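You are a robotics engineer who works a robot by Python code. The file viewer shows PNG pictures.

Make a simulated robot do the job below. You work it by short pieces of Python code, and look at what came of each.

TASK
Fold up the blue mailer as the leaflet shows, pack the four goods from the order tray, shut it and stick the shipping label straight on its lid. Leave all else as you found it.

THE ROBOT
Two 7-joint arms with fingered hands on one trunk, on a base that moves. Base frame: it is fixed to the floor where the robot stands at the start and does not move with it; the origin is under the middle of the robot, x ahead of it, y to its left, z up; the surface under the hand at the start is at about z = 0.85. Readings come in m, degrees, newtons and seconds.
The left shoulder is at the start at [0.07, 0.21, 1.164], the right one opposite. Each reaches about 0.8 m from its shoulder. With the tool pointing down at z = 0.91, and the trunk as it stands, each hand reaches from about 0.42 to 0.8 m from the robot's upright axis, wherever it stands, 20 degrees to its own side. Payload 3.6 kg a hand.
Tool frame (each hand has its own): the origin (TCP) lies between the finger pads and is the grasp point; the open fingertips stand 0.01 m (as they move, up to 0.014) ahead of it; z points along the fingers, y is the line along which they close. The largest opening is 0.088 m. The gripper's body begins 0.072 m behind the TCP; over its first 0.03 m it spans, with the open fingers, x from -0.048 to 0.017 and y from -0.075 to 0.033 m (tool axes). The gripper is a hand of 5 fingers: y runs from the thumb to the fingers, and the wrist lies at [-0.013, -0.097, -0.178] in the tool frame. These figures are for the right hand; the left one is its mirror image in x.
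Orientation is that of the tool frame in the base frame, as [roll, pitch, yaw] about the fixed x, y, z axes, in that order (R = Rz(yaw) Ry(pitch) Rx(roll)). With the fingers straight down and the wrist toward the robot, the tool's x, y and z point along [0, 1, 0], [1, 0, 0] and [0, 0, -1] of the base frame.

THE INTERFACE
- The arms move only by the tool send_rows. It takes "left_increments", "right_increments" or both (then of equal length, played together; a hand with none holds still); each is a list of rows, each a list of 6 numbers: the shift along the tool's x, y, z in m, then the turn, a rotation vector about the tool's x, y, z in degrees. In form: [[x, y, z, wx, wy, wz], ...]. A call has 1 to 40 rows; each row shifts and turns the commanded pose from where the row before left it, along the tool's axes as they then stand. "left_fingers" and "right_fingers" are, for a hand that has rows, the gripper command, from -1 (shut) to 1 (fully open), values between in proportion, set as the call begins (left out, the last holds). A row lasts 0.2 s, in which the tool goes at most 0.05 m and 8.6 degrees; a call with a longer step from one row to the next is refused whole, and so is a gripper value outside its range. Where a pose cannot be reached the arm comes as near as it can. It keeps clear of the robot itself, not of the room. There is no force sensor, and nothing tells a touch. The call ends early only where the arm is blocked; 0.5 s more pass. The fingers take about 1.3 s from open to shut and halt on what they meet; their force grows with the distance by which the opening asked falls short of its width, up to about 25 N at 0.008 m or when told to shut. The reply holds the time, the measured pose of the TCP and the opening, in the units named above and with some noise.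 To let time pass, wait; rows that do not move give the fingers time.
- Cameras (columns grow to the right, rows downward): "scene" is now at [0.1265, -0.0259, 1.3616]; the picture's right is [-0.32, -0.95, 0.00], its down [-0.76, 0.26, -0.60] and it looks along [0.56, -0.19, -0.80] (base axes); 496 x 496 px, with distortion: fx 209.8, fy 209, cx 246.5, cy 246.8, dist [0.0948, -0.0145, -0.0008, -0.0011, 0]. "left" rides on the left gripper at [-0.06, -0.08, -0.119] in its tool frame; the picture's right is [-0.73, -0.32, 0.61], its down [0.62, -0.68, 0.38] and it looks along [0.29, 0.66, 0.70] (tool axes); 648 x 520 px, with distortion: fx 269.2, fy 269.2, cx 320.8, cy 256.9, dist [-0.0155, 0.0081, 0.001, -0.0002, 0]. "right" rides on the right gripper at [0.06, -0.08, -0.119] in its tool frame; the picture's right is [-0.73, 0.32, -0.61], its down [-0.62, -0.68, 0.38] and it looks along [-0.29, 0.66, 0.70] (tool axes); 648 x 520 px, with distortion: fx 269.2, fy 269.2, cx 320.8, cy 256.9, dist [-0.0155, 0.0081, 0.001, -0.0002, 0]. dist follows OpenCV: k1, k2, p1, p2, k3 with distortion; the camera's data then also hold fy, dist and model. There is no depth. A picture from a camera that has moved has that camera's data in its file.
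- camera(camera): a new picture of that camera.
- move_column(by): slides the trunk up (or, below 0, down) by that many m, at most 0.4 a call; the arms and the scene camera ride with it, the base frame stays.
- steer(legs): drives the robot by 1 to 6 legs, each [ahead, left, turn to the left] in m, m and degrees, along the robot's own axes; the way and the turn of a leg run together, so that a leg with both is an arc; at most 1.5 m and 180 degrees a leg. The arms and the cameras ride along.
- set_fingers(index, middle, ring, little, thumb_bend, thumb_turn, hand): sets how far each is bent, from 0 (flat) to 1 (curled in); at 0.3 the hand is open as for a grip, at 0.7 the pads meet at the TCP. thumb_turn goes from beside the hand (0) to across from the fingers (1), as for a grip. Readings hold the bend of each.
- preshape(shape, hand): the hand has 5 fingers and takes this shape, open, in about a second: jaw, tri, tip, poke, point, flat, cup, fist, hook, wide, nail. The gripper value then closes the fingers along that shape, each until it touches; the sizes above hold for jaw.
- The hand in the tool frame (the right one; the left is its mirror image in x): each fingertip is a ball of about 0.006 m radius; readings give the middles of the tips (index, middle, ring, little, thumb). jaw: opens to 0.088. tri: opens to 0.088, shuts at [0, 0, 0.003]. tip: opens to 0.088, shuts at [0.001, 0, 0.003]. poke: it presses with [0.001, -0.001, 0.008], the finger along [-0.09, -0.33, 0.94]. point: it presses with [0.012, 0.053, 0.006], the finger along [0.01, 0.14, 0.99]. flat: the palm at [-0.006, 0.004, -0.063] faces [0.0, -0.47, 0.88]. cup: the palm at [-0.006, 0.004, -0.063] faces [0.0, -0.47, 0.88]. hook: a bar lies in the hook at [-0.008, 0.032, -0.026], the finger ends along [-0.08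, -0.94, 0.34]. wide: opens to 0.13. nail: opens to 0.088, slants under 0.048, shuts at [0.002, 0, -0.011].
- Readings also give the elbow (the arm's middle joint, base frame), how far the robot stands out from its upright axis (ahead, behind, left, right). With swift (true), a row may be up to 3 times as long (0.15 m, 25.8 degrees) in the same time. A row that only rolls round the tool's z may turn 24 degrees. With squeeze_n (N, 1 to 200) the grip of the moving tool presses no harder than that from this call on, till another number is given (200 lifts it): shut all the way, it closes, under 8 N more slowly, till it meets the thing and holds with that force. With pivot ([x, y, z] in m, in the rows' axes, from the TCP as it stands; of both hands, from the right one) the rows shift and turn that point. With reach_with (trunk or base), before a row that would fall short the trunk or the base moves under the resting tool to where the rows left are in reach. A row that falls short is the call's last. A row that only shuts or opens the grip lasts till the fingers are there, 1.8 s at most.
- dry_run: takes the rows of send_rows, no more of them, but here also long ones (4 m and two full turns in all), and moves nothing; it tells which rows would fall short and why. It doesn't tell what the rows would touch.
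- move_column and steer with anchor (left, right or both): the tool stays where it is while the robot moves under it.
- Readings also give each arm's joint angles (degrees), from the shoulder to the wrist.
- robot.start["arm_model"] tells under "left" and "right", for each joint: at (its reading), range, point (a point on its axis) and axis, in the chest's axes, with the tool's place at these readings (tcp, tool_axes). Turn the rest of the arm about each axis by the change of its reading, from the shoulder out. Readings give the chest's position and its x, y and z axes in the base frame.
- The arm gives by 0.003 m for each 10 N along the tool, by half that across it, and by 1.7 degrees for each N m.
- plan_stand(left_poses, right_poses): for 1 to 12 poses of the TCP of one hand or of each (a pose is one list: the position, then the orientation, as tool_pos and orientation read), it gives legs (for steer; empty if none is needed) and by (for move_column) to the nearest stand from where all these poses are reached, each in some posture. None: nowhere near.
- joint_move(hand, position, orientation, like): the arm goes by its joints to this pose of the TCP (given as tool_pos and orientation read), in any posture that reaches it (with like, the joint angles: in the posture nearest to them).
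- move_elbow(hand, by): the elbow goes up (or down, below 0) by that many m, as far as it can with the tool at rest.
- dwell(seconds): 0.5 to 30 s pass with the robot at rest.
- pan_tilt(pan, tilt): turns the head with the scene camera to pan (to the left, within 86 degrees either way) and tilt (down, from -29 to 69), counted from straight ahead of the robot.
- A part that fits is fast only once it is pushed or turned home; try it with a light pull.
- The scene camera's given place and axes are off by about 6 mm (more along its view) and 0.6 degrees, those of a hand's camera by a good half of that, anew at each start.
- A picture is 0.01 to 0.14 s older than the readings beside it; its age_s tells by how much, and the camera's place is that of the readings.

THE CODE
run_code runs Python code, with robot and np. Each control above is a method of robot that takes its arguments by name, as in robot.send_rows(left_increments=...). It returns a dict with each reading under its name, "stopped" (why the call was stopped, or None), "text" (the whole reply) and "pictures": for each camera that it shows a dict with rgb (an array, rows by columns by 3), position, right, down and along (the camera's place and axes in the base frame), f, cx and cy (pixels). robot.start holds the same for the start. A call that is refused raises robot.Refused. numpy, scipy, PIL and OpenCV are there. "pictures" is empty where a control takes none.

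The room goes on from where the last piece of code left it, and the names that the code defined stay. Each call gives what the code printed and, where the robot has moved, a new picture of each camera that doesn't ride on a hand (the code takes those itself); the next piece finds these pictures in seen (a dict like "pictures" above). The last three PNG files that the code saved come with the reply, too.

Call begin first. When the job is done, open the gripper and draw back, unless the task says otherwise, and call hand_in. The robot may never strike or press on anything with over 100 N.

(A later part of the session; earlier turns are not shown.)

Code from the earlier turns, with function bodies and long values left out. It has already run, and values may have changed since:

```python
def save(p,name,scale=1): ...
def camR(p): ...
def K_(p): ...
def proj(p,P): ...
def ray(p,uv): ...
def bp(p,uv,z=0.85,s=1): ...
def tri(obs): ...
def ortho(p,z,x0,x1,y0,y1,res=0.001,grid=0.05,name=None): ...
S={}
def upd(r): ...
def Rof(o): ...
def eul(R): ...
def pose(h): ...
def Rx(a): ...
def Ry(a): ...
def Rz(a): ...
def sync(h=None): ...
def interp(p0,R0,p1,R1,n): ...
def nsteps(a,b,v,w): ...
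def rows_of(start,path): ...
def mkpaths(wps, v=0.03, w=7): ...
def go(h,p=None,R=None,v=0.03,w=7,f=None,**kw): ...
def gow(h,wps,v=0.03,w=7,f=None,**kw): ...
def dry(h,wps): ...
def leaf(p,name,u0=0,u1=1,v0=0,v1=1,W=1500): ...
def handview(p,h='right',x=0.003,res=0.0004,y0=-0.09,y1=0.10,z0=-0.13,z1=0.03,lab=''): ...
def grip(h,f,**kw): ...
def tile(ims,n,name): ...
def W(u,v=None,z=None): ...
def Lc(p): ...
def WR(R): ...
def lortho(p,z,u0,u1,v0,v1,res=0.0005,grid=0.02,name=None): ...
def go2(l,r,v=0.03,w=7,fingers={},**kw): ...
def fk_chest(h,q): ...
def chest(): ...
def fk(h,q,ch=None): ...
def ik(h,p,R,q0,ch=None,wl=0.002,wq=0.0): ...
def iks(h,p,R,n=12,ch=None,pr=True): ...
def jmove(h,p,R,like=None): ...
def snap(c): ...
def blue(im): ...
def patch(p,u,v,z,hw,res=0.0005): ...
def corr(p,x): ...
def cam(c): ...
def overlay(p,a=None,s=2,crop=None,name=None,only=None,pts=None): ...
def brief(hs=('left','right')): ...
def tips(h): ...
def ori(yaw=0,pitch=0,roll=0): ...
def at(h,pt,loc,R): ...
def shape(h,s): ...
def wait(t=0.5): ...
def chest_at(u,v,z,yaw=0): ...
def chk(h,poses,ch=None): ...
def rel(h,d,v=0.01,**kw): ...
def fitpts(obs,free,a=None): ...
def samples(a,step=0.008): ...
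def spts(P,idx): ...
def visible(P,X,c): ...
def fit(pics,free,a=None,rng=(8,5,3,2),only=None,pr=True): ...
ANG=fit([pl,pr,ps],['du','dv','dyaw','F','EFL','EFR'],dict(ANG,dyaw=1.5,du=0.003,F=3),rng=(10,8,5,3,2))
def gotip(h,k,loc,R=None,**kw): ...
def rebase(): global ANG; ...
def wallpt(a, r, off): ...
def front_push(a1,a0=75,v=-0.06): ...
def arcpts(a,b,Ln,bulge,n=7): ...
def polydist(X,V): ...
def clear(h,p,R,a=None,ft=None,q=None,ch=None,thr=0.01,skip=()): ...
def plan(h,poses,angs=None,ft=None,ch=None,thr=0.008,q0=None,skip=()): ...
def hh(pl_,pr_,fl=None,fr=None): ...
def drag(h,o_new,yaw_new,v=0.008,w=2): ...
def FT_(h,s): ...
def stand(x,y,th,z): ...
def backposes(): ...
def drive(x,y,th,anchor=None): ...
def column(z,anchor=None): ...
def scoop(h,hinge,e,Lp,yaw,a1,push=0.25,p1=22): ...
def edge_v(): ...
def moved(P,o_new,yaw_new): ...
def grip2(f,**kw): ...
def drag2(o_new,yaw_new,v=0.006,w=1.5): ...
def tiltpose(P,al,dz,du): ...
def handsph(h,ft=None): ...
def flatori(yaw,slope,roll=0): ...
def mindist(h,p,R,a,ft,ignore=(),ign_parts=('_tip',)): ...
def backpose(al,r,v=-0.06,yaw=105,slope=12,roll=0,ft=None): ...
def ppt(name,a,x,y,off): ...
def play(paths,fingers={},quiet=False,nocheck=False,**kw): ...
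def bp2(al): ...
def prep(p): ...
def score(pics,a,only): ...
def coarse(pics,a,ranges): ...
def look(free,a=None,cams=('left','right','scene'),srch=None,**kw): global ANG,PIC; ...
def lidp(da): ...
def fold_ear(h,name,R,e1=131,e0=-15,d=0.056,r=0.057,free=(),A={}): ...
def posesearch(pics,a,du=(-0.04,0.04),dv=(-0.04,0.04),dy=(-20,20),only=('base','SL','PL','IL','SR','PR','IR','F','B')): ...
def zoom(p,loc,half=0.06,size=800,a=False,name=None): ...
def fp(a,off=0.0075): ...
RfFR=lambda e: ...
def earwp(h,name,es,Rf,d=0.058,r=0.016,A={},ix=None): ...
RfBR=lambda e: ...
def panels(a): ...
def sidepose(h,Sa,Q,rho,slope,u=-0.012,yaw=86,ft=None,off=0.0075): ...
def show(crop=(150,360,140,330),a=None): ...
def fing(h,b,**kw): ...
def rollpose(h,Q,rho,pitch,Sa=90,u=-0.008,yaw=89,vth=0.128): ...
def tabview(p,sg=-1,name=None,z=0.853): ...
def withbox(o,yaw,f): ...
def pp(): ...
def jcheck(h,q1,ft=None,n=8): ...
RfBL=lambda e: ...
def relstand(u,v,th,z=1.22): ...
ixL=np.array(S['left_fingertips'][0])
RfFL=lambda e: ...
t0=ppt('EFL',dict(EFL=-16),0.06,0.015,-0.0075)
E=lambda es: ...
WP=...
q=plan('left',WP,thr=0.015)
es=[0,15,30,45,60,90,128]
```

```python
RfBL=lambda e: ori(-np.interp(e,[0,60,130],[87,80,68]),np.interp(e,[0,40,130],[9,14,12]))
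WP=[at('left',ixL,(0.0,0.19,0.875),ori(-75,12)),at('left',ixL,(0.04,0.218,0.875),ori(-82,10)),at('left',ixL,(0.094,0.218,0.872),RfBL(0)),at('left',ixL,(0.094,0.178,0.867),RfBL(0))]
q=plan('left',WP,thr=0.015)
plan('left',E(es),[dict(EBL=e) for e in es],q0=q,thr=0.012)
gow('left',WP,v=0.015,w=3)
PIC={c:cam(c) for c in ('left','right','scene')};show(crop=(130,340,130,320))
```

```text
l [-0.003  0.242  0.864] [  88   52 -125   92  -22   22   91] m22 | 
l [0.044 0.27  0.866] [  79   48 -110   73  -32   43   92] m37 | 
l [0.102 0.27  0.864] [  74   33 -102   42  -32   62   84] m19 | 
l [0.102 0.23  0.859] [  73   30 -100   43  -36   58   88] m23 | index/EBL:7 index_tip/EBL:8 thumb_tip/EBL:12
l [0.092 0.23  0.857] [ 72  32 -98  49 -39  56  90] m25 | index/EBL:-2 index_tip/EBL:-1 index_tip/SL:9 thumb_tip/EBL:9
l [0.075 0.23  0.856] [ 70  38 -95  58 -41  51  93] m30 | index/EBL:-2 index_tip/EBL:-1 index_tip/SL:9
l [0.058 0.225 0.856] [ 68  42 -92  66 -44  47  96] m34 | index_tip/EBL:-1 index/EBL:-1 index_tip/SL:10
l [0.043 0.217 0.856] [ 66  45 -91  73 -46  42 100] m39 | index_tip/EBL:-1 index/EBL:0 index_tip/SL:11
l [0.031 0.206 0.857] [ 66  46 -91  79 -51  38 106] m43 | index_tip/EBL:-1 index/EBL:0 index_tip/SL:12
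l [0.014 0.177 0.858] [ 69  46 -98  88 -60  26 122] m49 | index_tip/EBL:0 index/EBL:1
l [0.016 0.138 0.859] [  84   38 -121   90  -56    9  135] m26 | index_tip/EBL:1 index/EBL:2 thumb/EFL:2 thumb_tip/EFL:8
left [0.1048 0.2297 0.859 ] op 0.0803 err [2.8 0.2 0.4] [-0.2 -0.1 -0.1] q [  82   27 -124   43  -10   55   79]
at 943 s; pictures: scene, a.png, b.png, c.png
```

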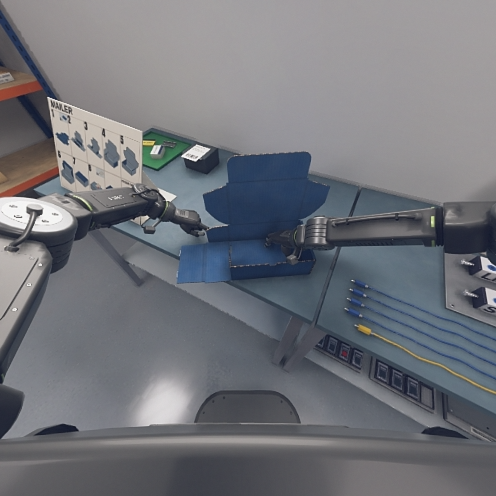

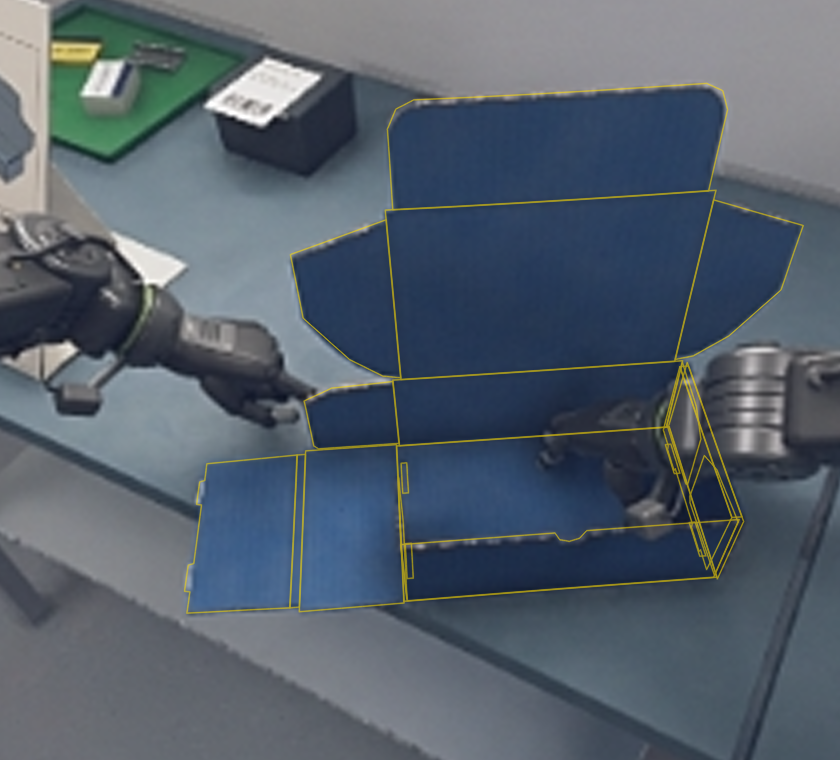

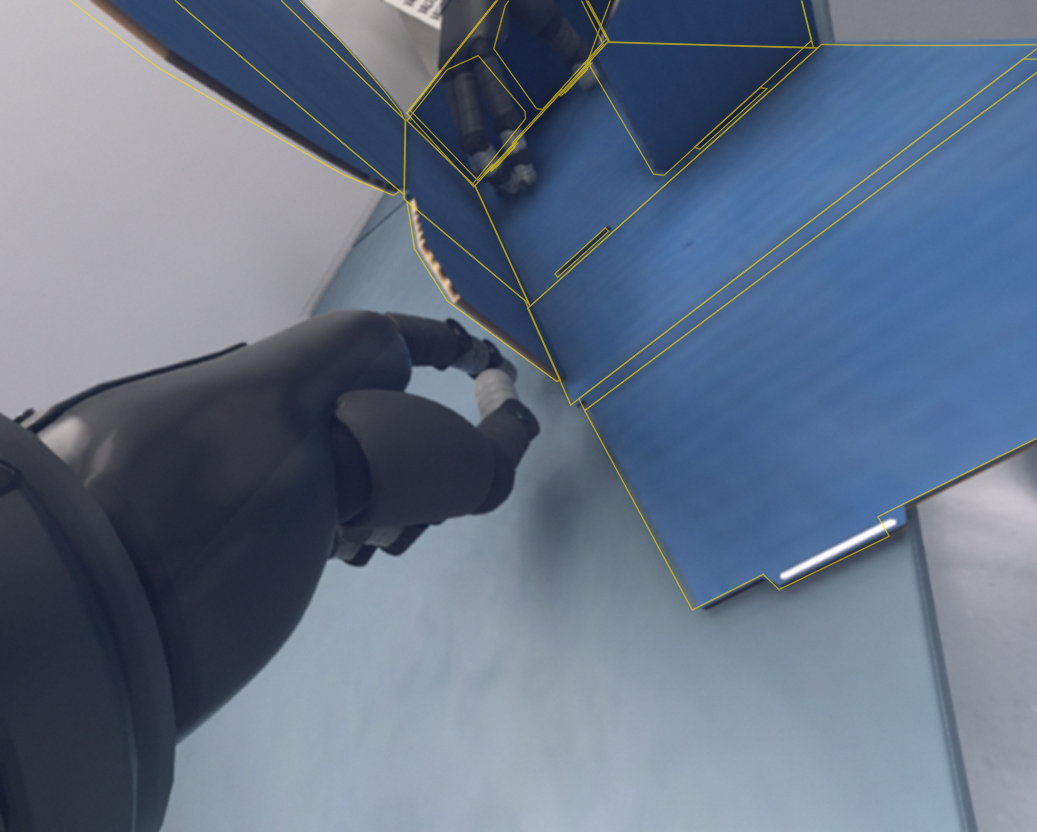

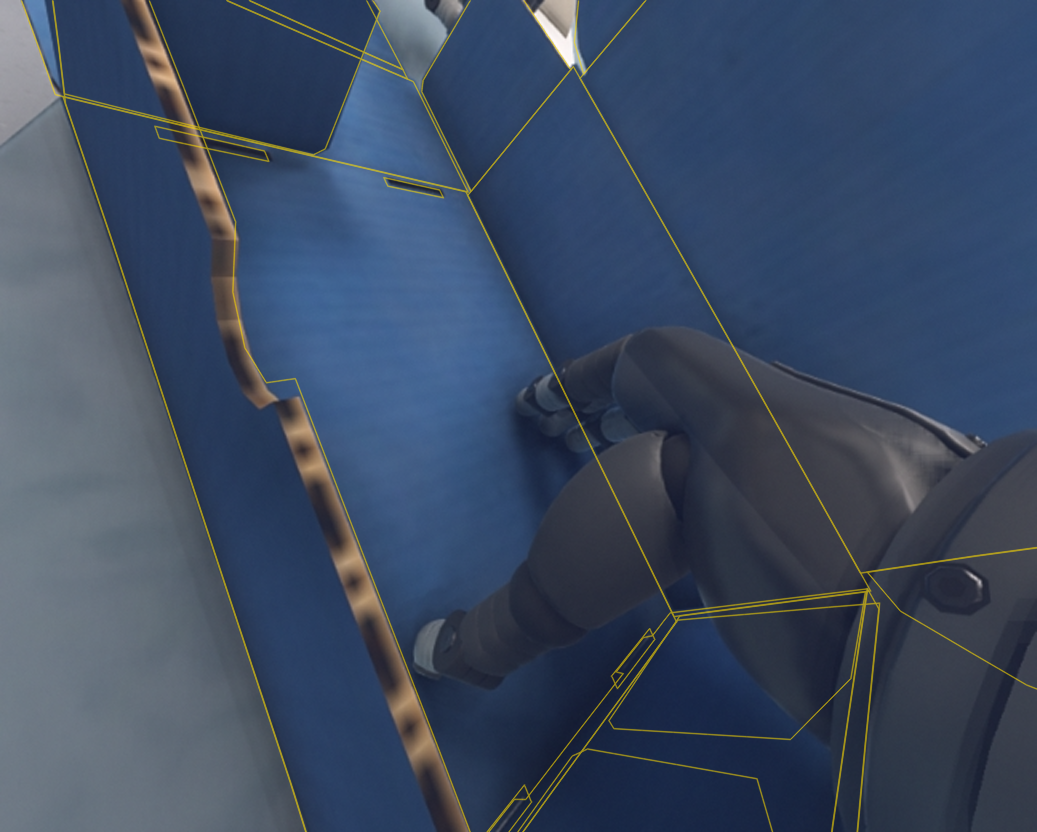

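```python
gow('left',E([0,15,30,45,60]),v=0.006,w=2)
look(['du','dv','dyaw','B','EBL'],dict(EBL=60),srch={'EBL':(20,80)})
if abs(ANG['EBL']-60)<8 and abs(ANG['dyaw'])<1.5:
    gow('left',E([75,90,105,118,129]),v=0.006,w=2)
    look(['du','dv','dyaw','B','EBL'],dict(EBL=130),srch={'EBL':(100,140)})
    gow('left',E([115,100,85,72]),v=0.008,w=3)
    look(['du','dv','dyaw','B','EBL','EFL'],dict(EBL=90),srch={'EBL':(70,110)})
show(crop=(150,360,130,320))
```

```text
left [0.0333 0.2041 0.8568] op 0.0001 err [ 2.8 -1.9 -0.1] [-0.2 -0.2 -0.2] q [  86   41 -124   78  -11   30   81]
{'du': -0.0012, 'dv': 0.0003, 'dyaw': 0.1, 'B': 86.7, 'EBL': 66.7} n 755 med 0.43
left [0.0192 0.1377 0.8583] op 0.0806 err [3.3 1.  0.4] [-0.1 -0.4 -0.1] q [  90   35 -130   90   -7    5   92]
{'du': -0.0011, 'dv': 0.0006, 'dyaw': 0.1, 'B': 86.9, 'EBL': 133.3} n 639 med 0.42
left [0.0239 0.1943 0.8557] op 0.0001 err [ 2.8 -0.9 -1.1] [-0.   0.1 -0. ] q [  87   42 -126   83  -11   24   84]
{'du': -0.0011, 'dv': 0.001, 'dyaw': 0.2, 'B': 86.4, 'EBL': 94.4, 'EFL': 91.1} n 772 med 0.48
at 956 s; pictures: scene, a.png, b.png, c.png
```

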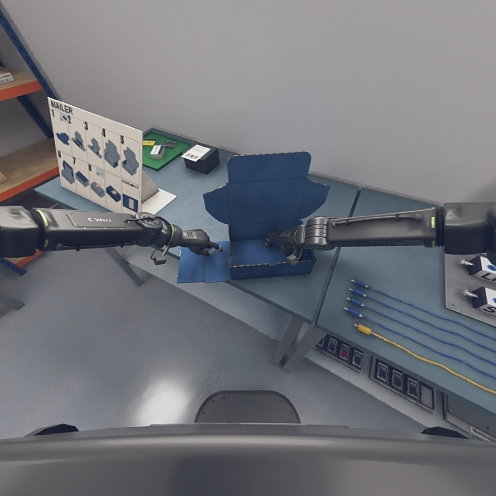

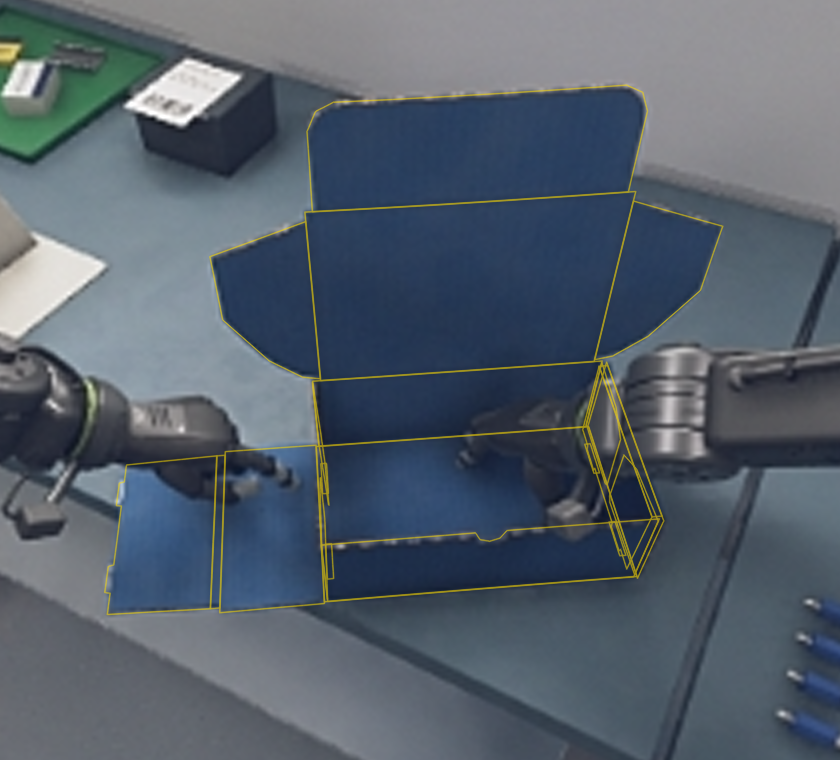

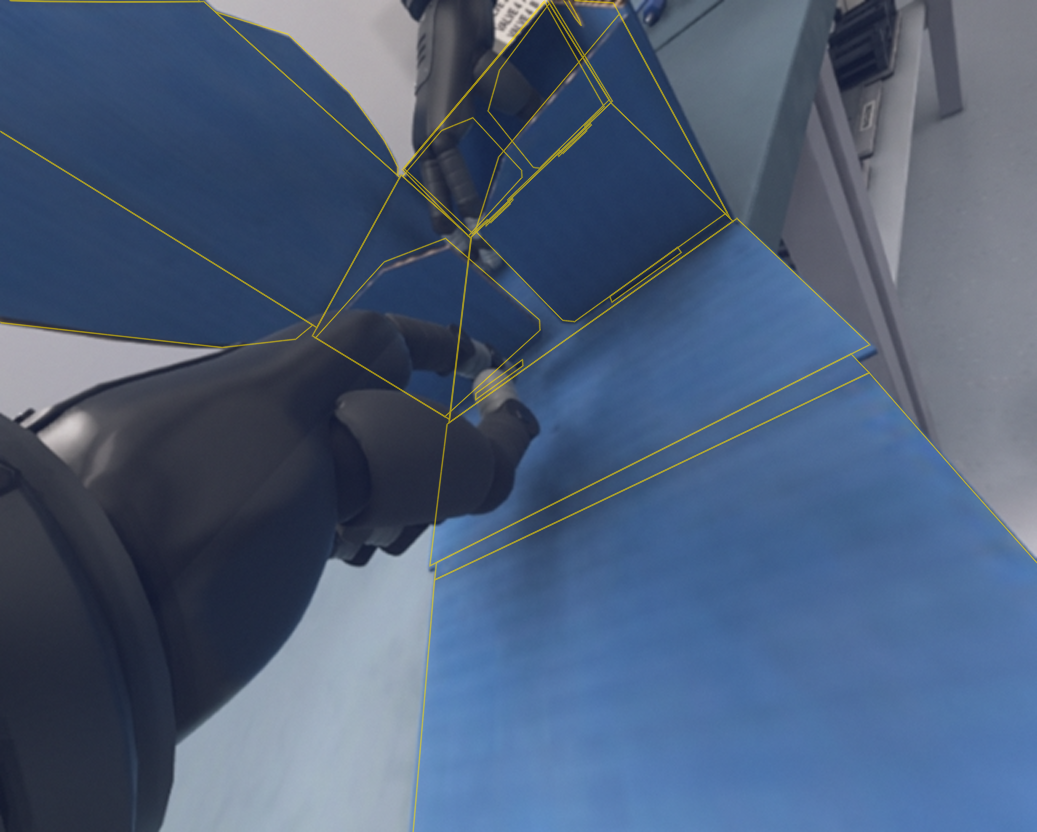

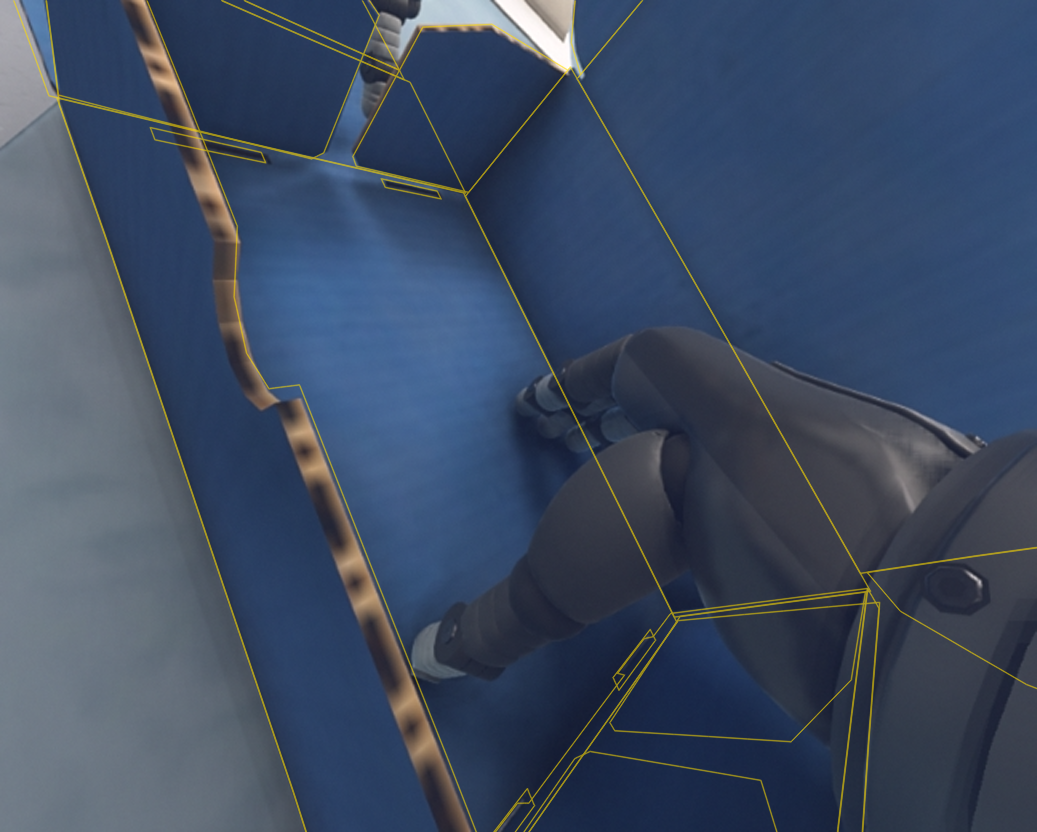

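```python
rebase()
gow('left',[at('left',ixL,(0.01,0.19,0.885),ori(-78,14)),at('left',ixL,(-0.03,0.27,0.92),ori(-78,20))],v=0.015,w=4)
shape('left','flat');wait(0.5);FLL=np.array(S['left_fingertips']);print(FLL)
PIC={c:cam(c) for c in ('left','scene')}
lortho(PIC['scene'],0.85,-0.15,0.15,0.05,0.45,res=0.0005,name='a.png')
R0_=flatori(-78,0)
WP=[at('left',FLL[1],(-0.04,0.31,0.90),flatori(-78,5)),at('left',FLL[1],(-0.04,0.305,0.832),R0_),at('left',FLL[1],(-0.032,0.255,0.834),R0_)]
q=plan('left',WP,ft=FLL,thr=0.012,skip=())
seq=[(2,0,0.05,0,-0.032,78),(12,3,0.048,2,-0.028,80),(25,8,0.045,5,-0.022,82),(40,12,0.043,8,-0.016,84),(55,16,0.042,10,-0.012,86),(72,20,0.042,10,-0.01,86),(80,24,0.044,10,-0.008,88),(87,32,0.048,12,-0.008,88),(90,50,0.054,18,-0.008,88),(90,70,0.058,25,-0.008,88),(90,90,0.06,33,-0.008,88)]
PS=[sidepose('left',s,q_,r,sl,u=u,yaw=yw,ft=FLL) for s,q_,r,sl,u,yw in seq]
plan('left',PS,[dict(SL=s[0],QL=s[1]) for s in seq],ft=FLL,thr=0.006,q0=q)
for P_ in WP+PS[:2]:
    T=FLL@P_[1].T+P_[0];print(np.round(T[:,0]-(0.235-0.1*(T[:,1]+0.33)),3),np.round(T[:,2],3))
```

```text
BOX {'o': array([ 0.38525438, -0.47498777,  0.        ]), 'yaw': 39.449225132167484}
left [-0.0279  0.3182  0.9018] op 0.0001 err [ 1.7 -1.4 -0.2] [-0.1 -0.3 -0.1] q [  91   68 -125   94  -13   38   74]
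[[-0.0095  0.0811 -0.0197]
 [ 0.0088  0.0893 -0.016 ]
 [ 0.0276  0.082  -0.0201]
 [ 0.0463  0.0641 -0.0315]
 [-0.0336  0.0471 -0.0398]]
l [-0.064  0.382  0.85 ] [  68   74 -108   86  -11   47   62] m34 | 
l [-0.063  0.373  0.776] [ 48  63 -96  69  -3  54  49] m27 | thumb/table:-34 flange/table:-28 index_tip/table:-25 middle_tip/table:-25 ring_tip/table:-24 thumb_tip/table:-23 little_tip/table:-23 camera/table:-22
l [-0.055  0.323  0.778] [ 47  60 -92  75  -7  46  53] m35 | thumb/table:-32 flange/table:-26 index_tip/table:-23 middle_tip/table:-23 ring_tip/table:-22 thumb_tip/table:-21 little_tip/table:-21 camera/table:-20
l [-0.055  0.323  0.792] [ 46  62 -89  78 -11  45  57] m36 | thumb/table:-18 flange/table:-11 index_tip/table:-9 middle_tip/table:-8 ring_tip/table:-8 thumb_tip/table:-7 middle/IL:-7 little_tip/table:-6
l [-0.049  0.322  0.821] [ 50  64 -88  82 -18  45  65] m36 | index/IL:-3 ring/IL:-2 middle/IL:-2 middle_tip/IL:0 index_tip/IL:2 ring_tip/IL:3
l [-0.041  0.313  0.856] [ 56  66 -88  87 -28  45  77] m36 | middle_tip/IL:0 middle/IL:2 index_tip/IL:3 index/IL:4 ring/IL:5 ring_tip/IL:5
l [-0.033  0.294  0.89 ] [ 62  66 -88  92 -37  45  89] m36 | middle_tip/IL:0 index_tip/IL:5 middle/IL:6
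l [-0.026  0.268  0.916] [ 67  64 -88  94 -44  45  99] m36 | middle_tip/IL:0
l [-0.024  0.23   0.932] [ 69  60 -89  97 -49  42 107] m39 | middle_tip/IL:0
l [-0.02   0.21   0.937] [ 70  57 -88  96 -50  44 109] m37 | middle_tip/IL:0
l [-0.02   0.187  0.941] [ 73  54 -90  97 -55  42 116] m39 | middle_tip/IL:0
l [-0.02   0.165  0.945] [ 79  49 -95  98 -63  42 128] m39 | middle_tip/IL:0
l [-0.02   0.152  0.941] [ 83  45 -99  98 -71  44 138] m34 | middle_tip/IL:0 index_tip/IL:6
l [-0.02   0.145  0.933] [  87   39 -103   96  -77   47  147] m25 | middle_tip/IL:0 index_tip/IL:5 ring_tip/IL:5
[-0.09  -0.071 -0.064 -0.065 -0.135] [0.9   0.9   0.901 0.904 0.905]
[-0.087 -0.068 -0.061 -0.063 -0.133] [0.831 0.832 0.832 0.834 0.833]
[-0.053 -0.033 -0.026 -0.028 -0.098] [0.833 0.834 0.834 0.836 0.835]
[-0.053 -0.033 -0.026 -0.028 -0.098] [0.848 0.848 0.848 0.85  0.849]
[-0.048 -0.028 -0.02  -0.021 -0.092] [0.874 0.874 0.875 0.877 0.877]
at 961 s; pictures: scene, a.png
```

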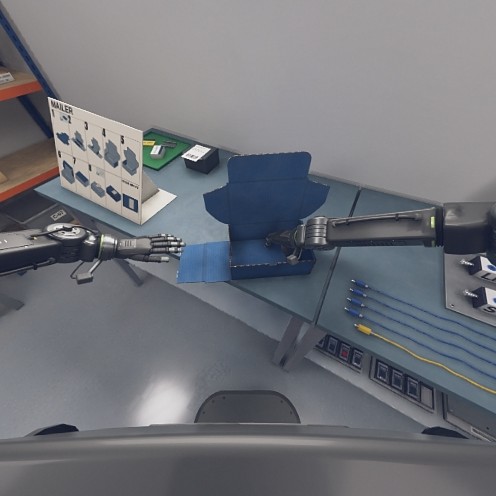

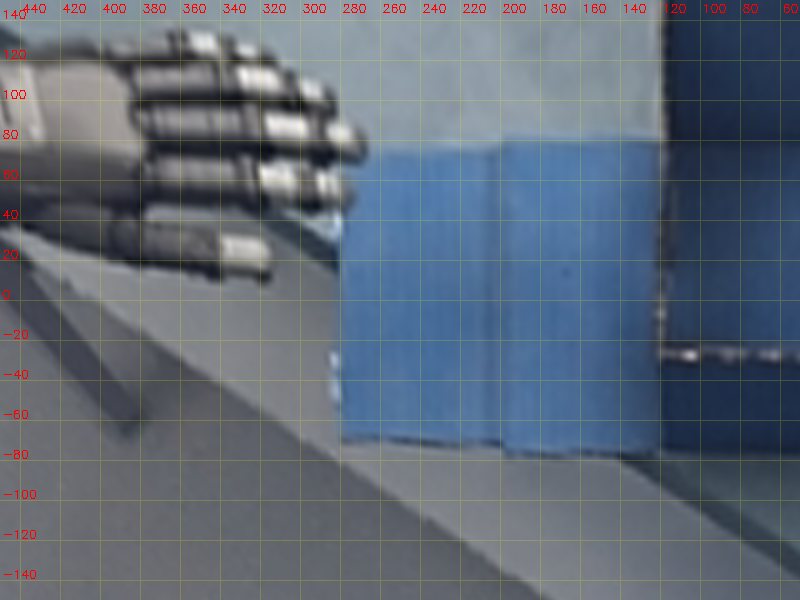

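```python
gow('left',WP,v=0.015,w=4)
p=cam('left');overlay(p,s=1.6,name='d.png')
gow('left',PS[:4],v=0.007,w=2)
look(['du','dv','dyaw','SL','QL'],dict(SL=40,QL=12),srch={'SL':(20,55),'QL':(0,35)})
overlay(PIC['scene'],s=4,crop=(130,340,130,320),name='a.png');overlay(PIC['left'],s=1.6,name='b.png')
```

```text
left [-0.0524  0.3219  0.7763] op 0.0001 err [ 3.  -1.  -1.6] [ 0.2 -0.3 -0.2] q [  62   58 -116   74   12   47   41]
left [-0.0311  0.2934  0.8896] op 0.0001 err [ 1.8 -0.7 -0.3] [ 0.2 -0.1 -0.1] q [  91   62 -128   92  -10   39   70]
{'du': -0.0002, 'dv': 0.0002, 'dyaw': -0.0, 'SL': 39.1, 'QL': 15.7} n 790 med 0.43
at 970 s; pictures: scene, d.png, a.png, b.png
```

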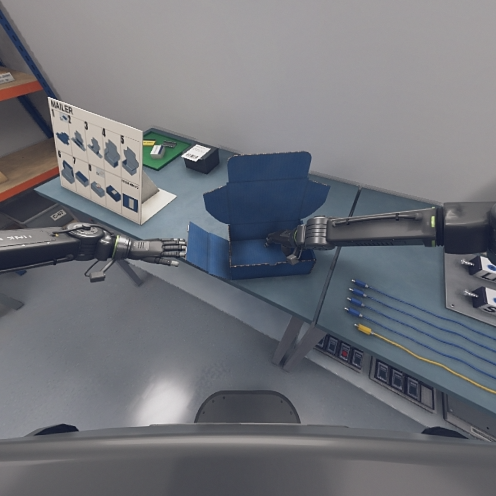

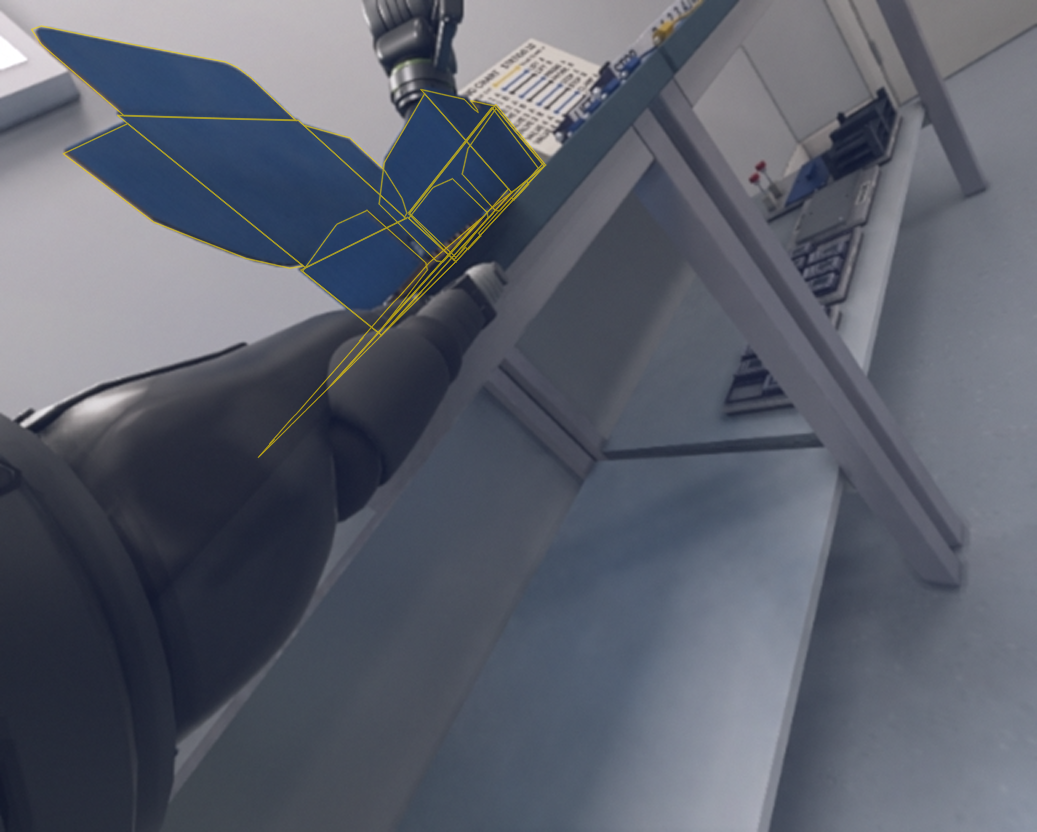

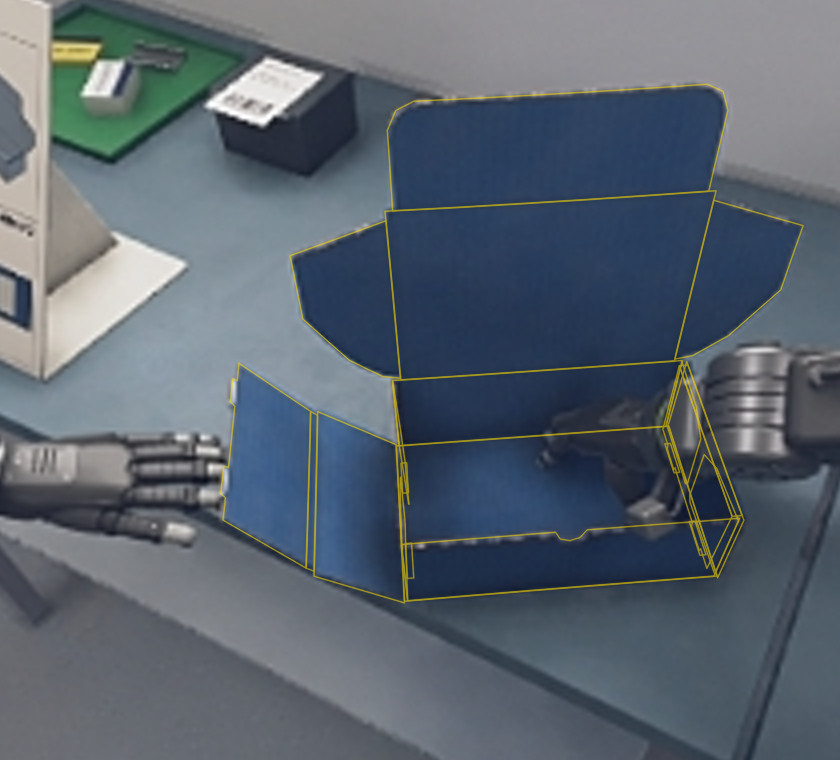

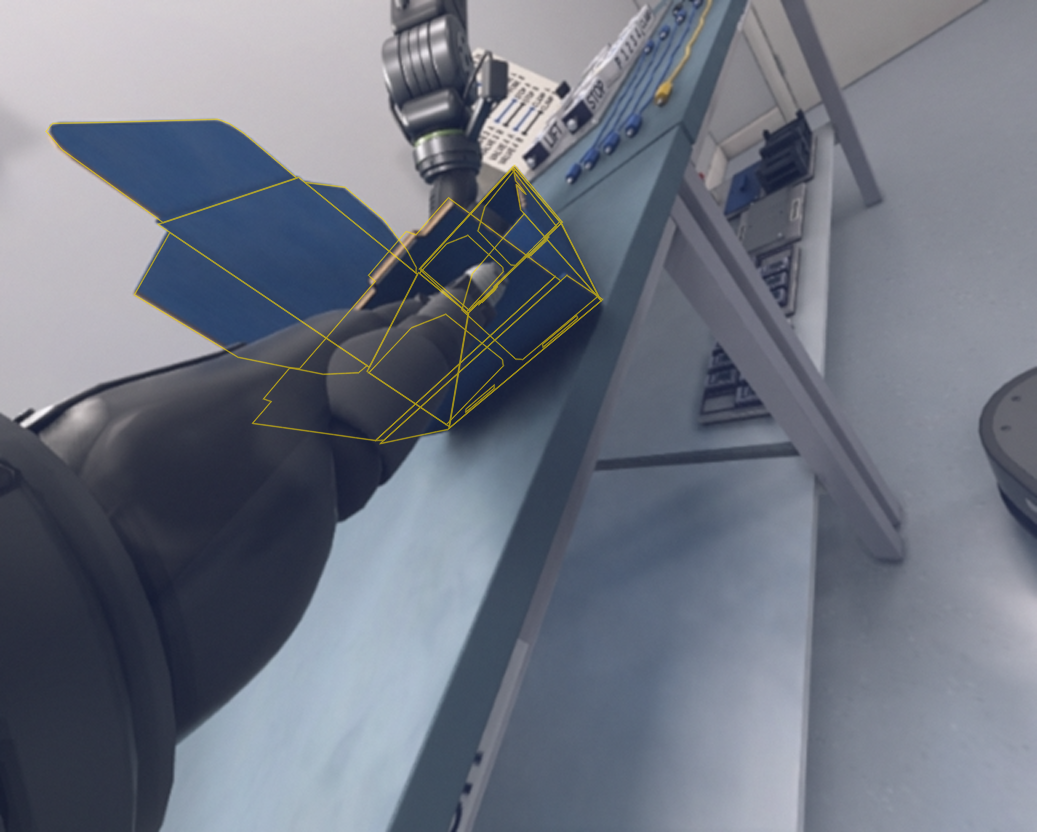

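```python
print(np.round(tips('right'),3))
gow('left',PS[4:9],v=0.007,w=2.5)
look(['du','dv','dyaw','SL','QL','B','F'],dict(SL=88,QL=50),srch={'SL':(75,100),'QL':(30,70)})
if abs(ANG['SL']-88)<5 and abs(ANG['QL']-50)<10:
    gow('left',PS[9:],v=0.006,w=3)
    look(['du','dv','dyaw','SL','QL','B','F'],dict(SL=89,QL=90),srch={'SL':(75,100),'QL':(70,110)})
show(crop=(150,360,130,320))
```

```text
[[ 0.039 -0.003  0.86 ]
 [ 0.048 -0.015  0.86 ]
 [ 0.056 -0.025  0.863]
 [ 0.061 -0.038  0.879]
 [-0.037 -0.062  0.86 ]]
left [-0.0181  0.1644  0.9445] op 0.0001 err [ 1.7 -0.9 -0. ] [-0.4 -0.5 -0.2] q [ 107   41 -134   99  -19   27   98]
{'du': -0.0002, 'dv': 0.0002, 'dyaw': 0.1, 'SL': 88.8, 'QL': 50.2, 'B': 86.6, 'F': 90.1} n 655 med 0.46
left [-0.0169  0.1445  0.9355] op 0.0001 err [ 3.1 -0.5  2.2] [-0.  -0.6 -0.6] q [ 113   27 -140   97  -34   26  122]
{'du': 0.0009, 'dv': 0.0009, 'dyaw': 0.2, 'SL': 87.6, 'QL': 91.0, 'B': 86.9, 'F': 90.2} n 644 med 0.44
at 979 s; pictures: scene, a.png, b.png, c.png
```

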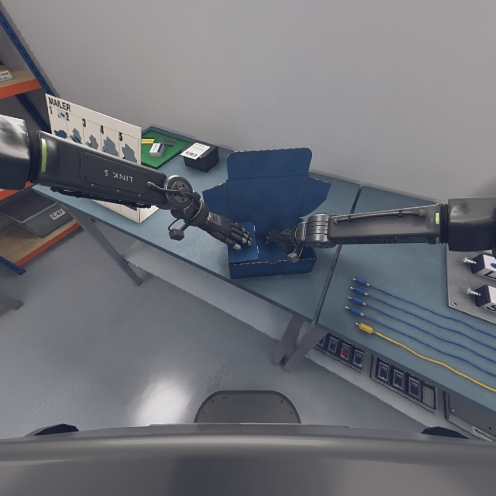

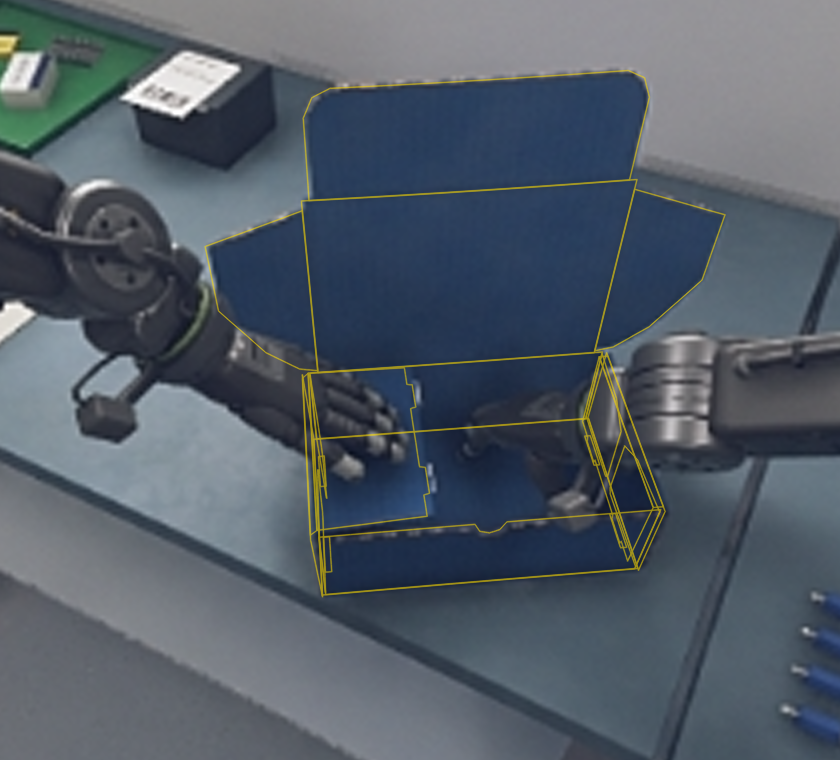

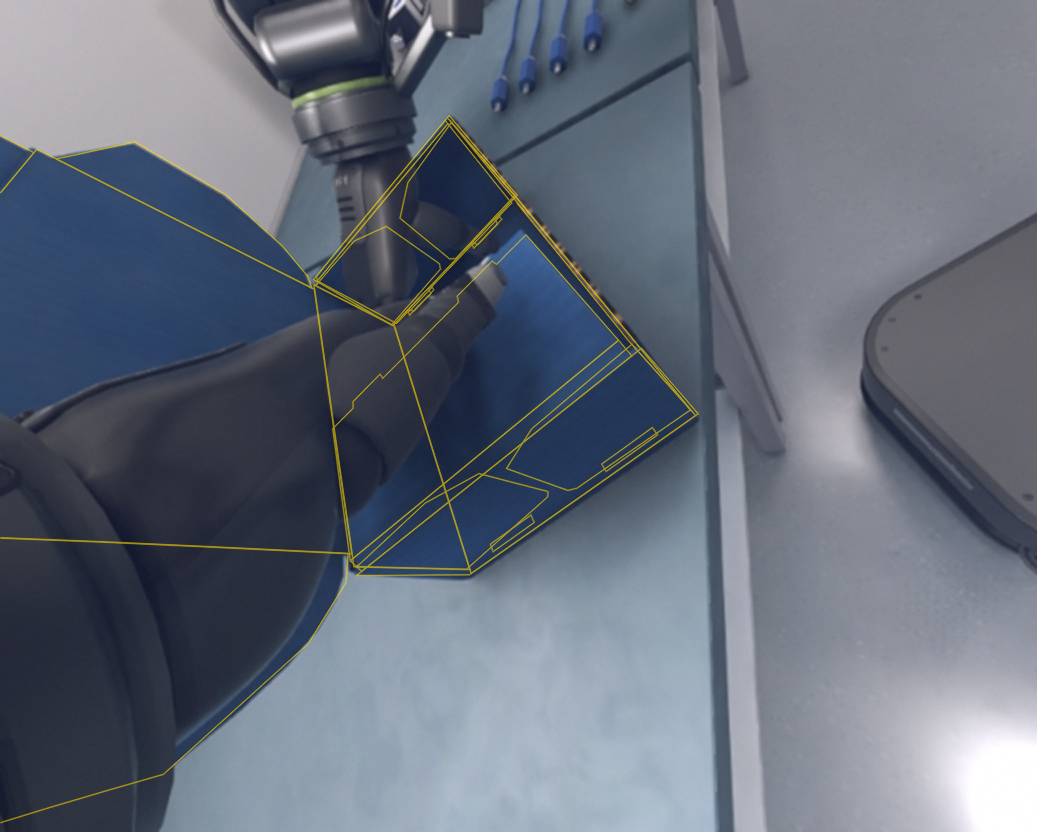

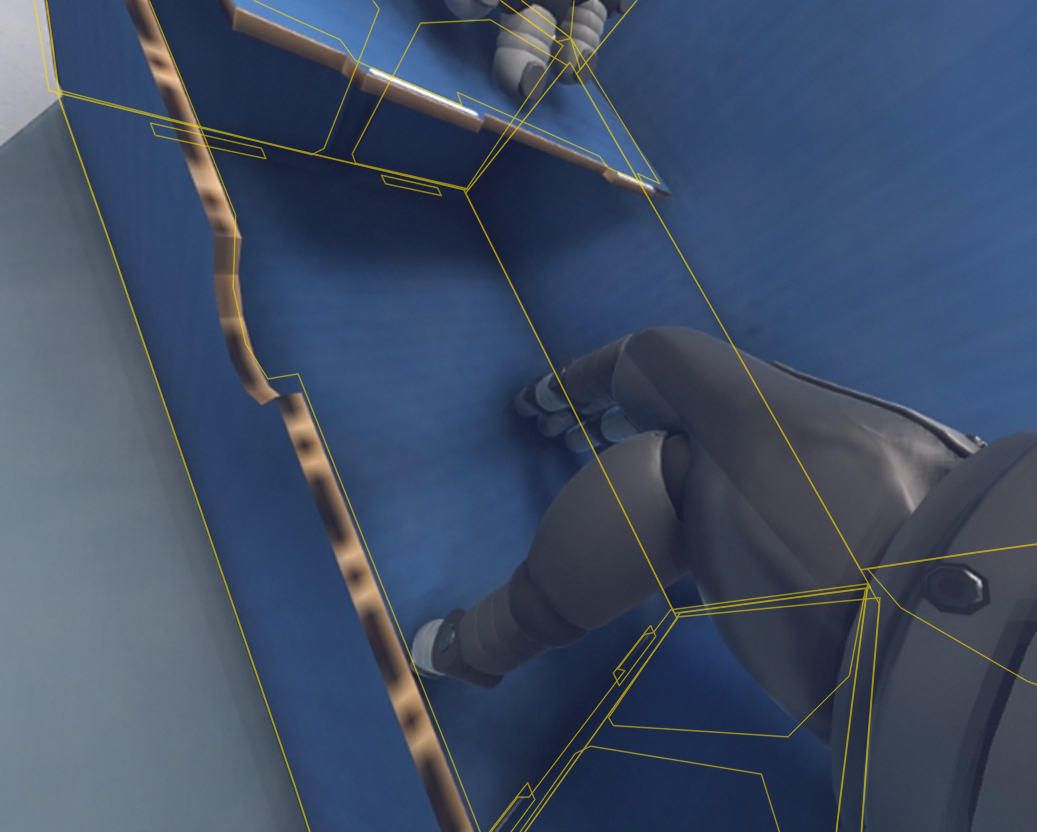

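```python
for t in (0.3,0.6,1.0):
    upd(robot.set_fingers(hand='left',thumb_turn=t,thumb_bend=0.1))
print(np.round(tips('left')[[1,4]],4).tolist())
MT={0.1:(0.009,0.083,-0.009),0.2:(0.009,0.068,-0.001),0.3:(0.009,0.049,0.003)}
tgt=np.array([-0.008,0.057,0.9405])
for b,pt in((0.1,2),(0.2,9),(0.3,16)):
    prev=np.array(S['left_fingertips'][1]);R=ori(-89,pt)
    go('left',*at('left',prev*0.55+np.array(MT[b])*0.45,tgt,R),v=0.01,w=3,quiet=True)
    fing('left',b)
    print(b,np.round(S['left_fingertips'][1],4),np.round(tips('left')[[0,1,2,4]],4).tolist())
go('left',*at('left',np.array(S['left_fingertips'][1]),tgt,R),v=0.01,w=4)
shape('left','jaw');print(np.round(tips('left')[[1,4]],4).tolist())
look(['du','dv','dyaw','SL','QL'],dict(SL=86,QL=92),srch={'SL':(70,100),'QL':(70,110)})
show(crop=(150,360,130,320))
```

```text
[[-0.0049, 0.0549, 0.9437], [-0.0205, 0.2073, 0.9443]]
0.1 [ 0.0097  0.0808 -0.008 ] [[-0.0237, 0.0675, 0.9403], [-0.0056, 0.0591, 0.9381], [0.0109, 0.0679, 0.9416], [-0.019, 0.2027, 0.9278]]
0.2 [ 0.0091  0.0698 -0.0011] [[-0.0227, 0.0692, 0.9379], [-0.006, 0.0603, 0.9376], [0.01, 0.0688, 0.94], [-0.0186, 0.1918, 0.9184]]
0.3 [0.0086 0.0527 0.005 ] [[-0.0211, 0.0689, 0.9363], [-0.0076, 0.0623, 0.9359], [0.0064, 0.0669, 0.9396], [-0.0198, 0.1771, 0.9127]]
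left [-0.0159  0.1072  0.9325] op 0.0985 err [ 1.6 -1.6  1.7] [-0.4 -0.  -0.1] q [  92   39 -118   94  -30   26  105]
[[-0.006, 0.0592, 0.9433], [-0.0165, 0.1558, 0.9168]]
{'du': 0.0003, 'dv': 0.0, 'dyaw': 0.3, 'SL': 82.3, 'QL': 96.0} n 703 med 0.41
at 994 s; pictures: scene, a.png, b.png, c.png
```

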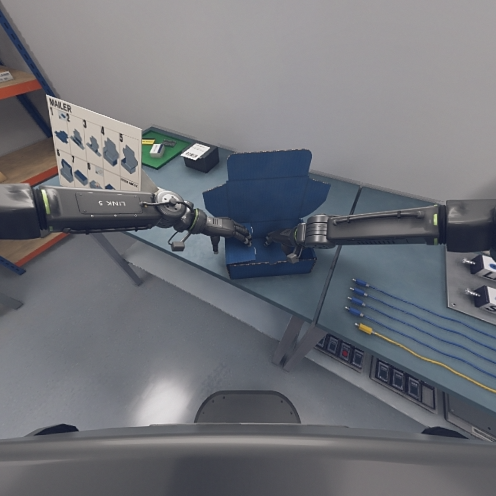

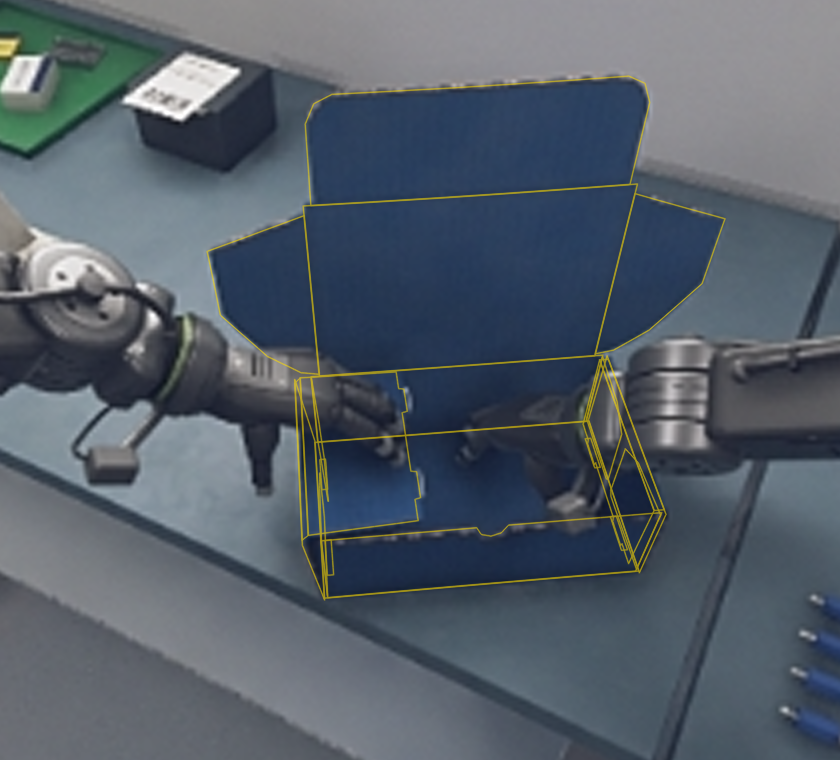

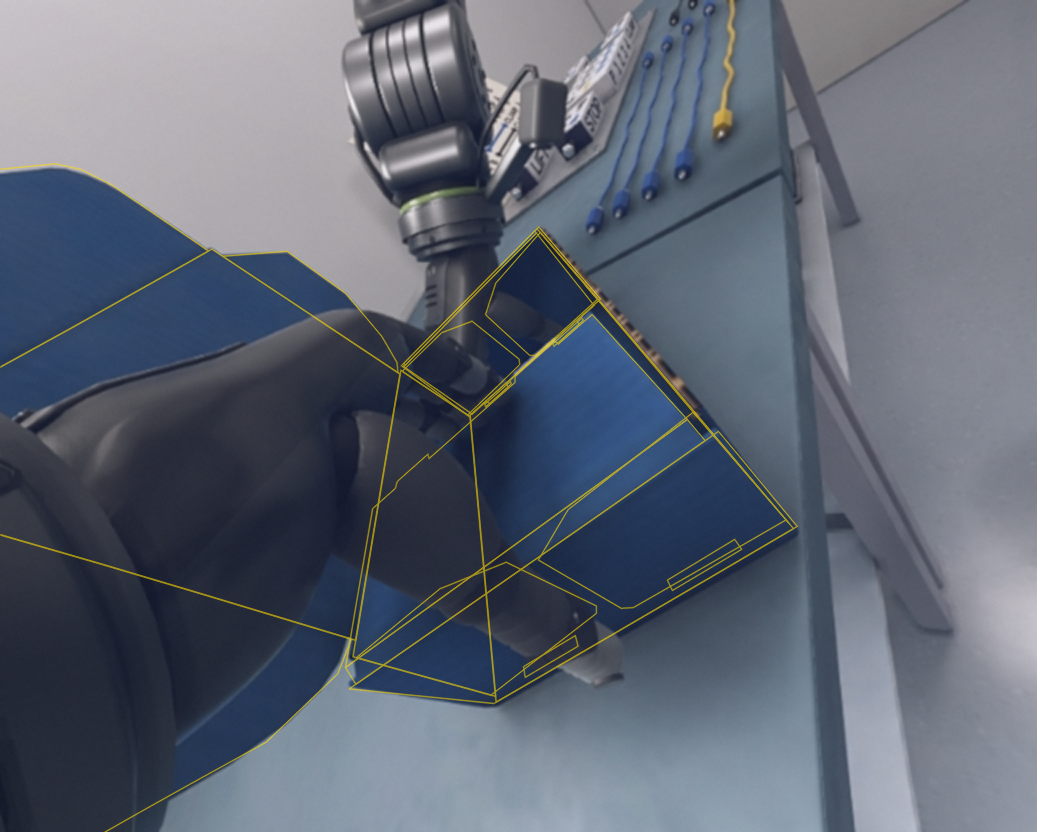

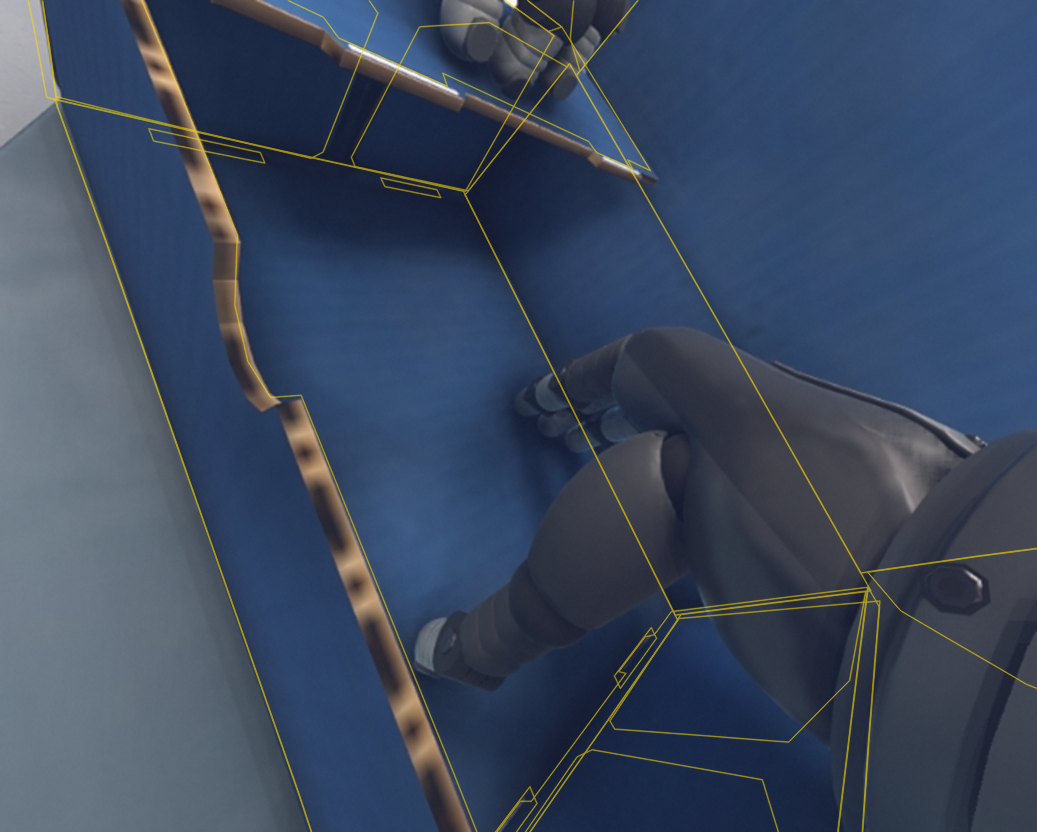

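```python
steps=[(92,0.058,16),(104,0.055,13),(116,0.053,10),(127,0.051,8),(138,0.05,6),(148,0.049,4),(157,0.048,2),(163,0.048,1)]
RP=[rollpose('left',*s,vth=0.130) for s in steps]
for s,(Pp,f,d) in list(zip(steps,RP)):
    go('left',*Pp,v=0.006,w=2,f=f,quiet=True);print(s,round(f,2),S['left_opening'],np.round(tips('left')[[0,1,2,4]],4).tolist())
brief()
look(['du','dv','dyaw','SL','QL'],dict(SL=89,QL=160),srch={'QL':(140,182)})
show(crop=(150,360,130,320))
```

```text
(92, 0.058, 16) 0.46 0.0568 [[-0.0224, 0.0634, 0.9355], [-0.0082, 0.0597, 0.9381], [0.0057, 0.0639, 0.94], [-0.018, 0.1267, 0.9194]]
(104, 0.055, 13) 0.38 0.0643 [[-0.0212, 0.0576, 0.9261], [-0.0074, 0.0574, 0.926], [0.0065, 0.0589, 0.9308], [-0.0169, 0.1294, 0.9101]]
(116, 0.053, 10) 0.27 0.0406 [[-0.0208, 0.0743, 0.9148], [-0.0068, 0.0722, 0.917], [0.0067, 0.074, 0.9183], [-0.0183, 0.1223, 0.9074]]
(127, 0.051, 8) 0.14 0.0474 [[-0.0215, 0.067, 0.9084], [-0.0074, 0.0669, 0.9086], [0.006, 0.0682, 0.9111], [-0.0187, 0.1266, 0.8997]]
(138, 0.05, 6) -0.0 0.0451 [[-0.0205, 0.0709, 0.9007], [-0.0062, 0.0708, 0.9001], [0.0068, 0.0711, 0.9034], [-0.0162, 0.1278, 0.8947]]
(148, 0.049, 4) -0.15 0.0343 [[-0.0211, 0.0791, 0.8928], [-0.0074, 0.0789, 0.8936], [0.0076, 0.0795, 0.8963], [-0.0165, 0.124, 0.8918]]
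(157, 0.048, 2) -0.3 0.0288 [[-0.0213, 0.0862, 0.8895], [-0.0062, 0.0868, 0.89], [0.0071, 0.0874, 0.8925], [-0.0167, 0.1242, 0.8883]]
(163, 0.048, 1) -0.4 0.0239 [[-0.0209, 0.0901, 0.887], [-0.0073, 0.0905, 0.8875], [0.0069, 0.089, 0.89], [-0.0165, 0.1232, 0.8874]]
left [-0.0164  0.1086  0.89  ] op 0.0239 err [ 1.2 -2.2  1. ] [ 0.1 -0.4 -0.1] q [ 100   26 -133   92  -35   22  117]
right [ 0.0022 -0.0378  0.8606] op 0.0791 err [ 1.2 -1.8  6.6] [ 1.1 -0.6 -0.3] q [  89   38 -122   99   51  -27   48]
{'du': 0.0004, 'dv': -0.0008, 'dyaw': 0.7, 'SL': 89.4, 'QL': 140.3} n 556 med 0.49
at 1005 s; pictures: scene, a.png, b.png, c.png
```

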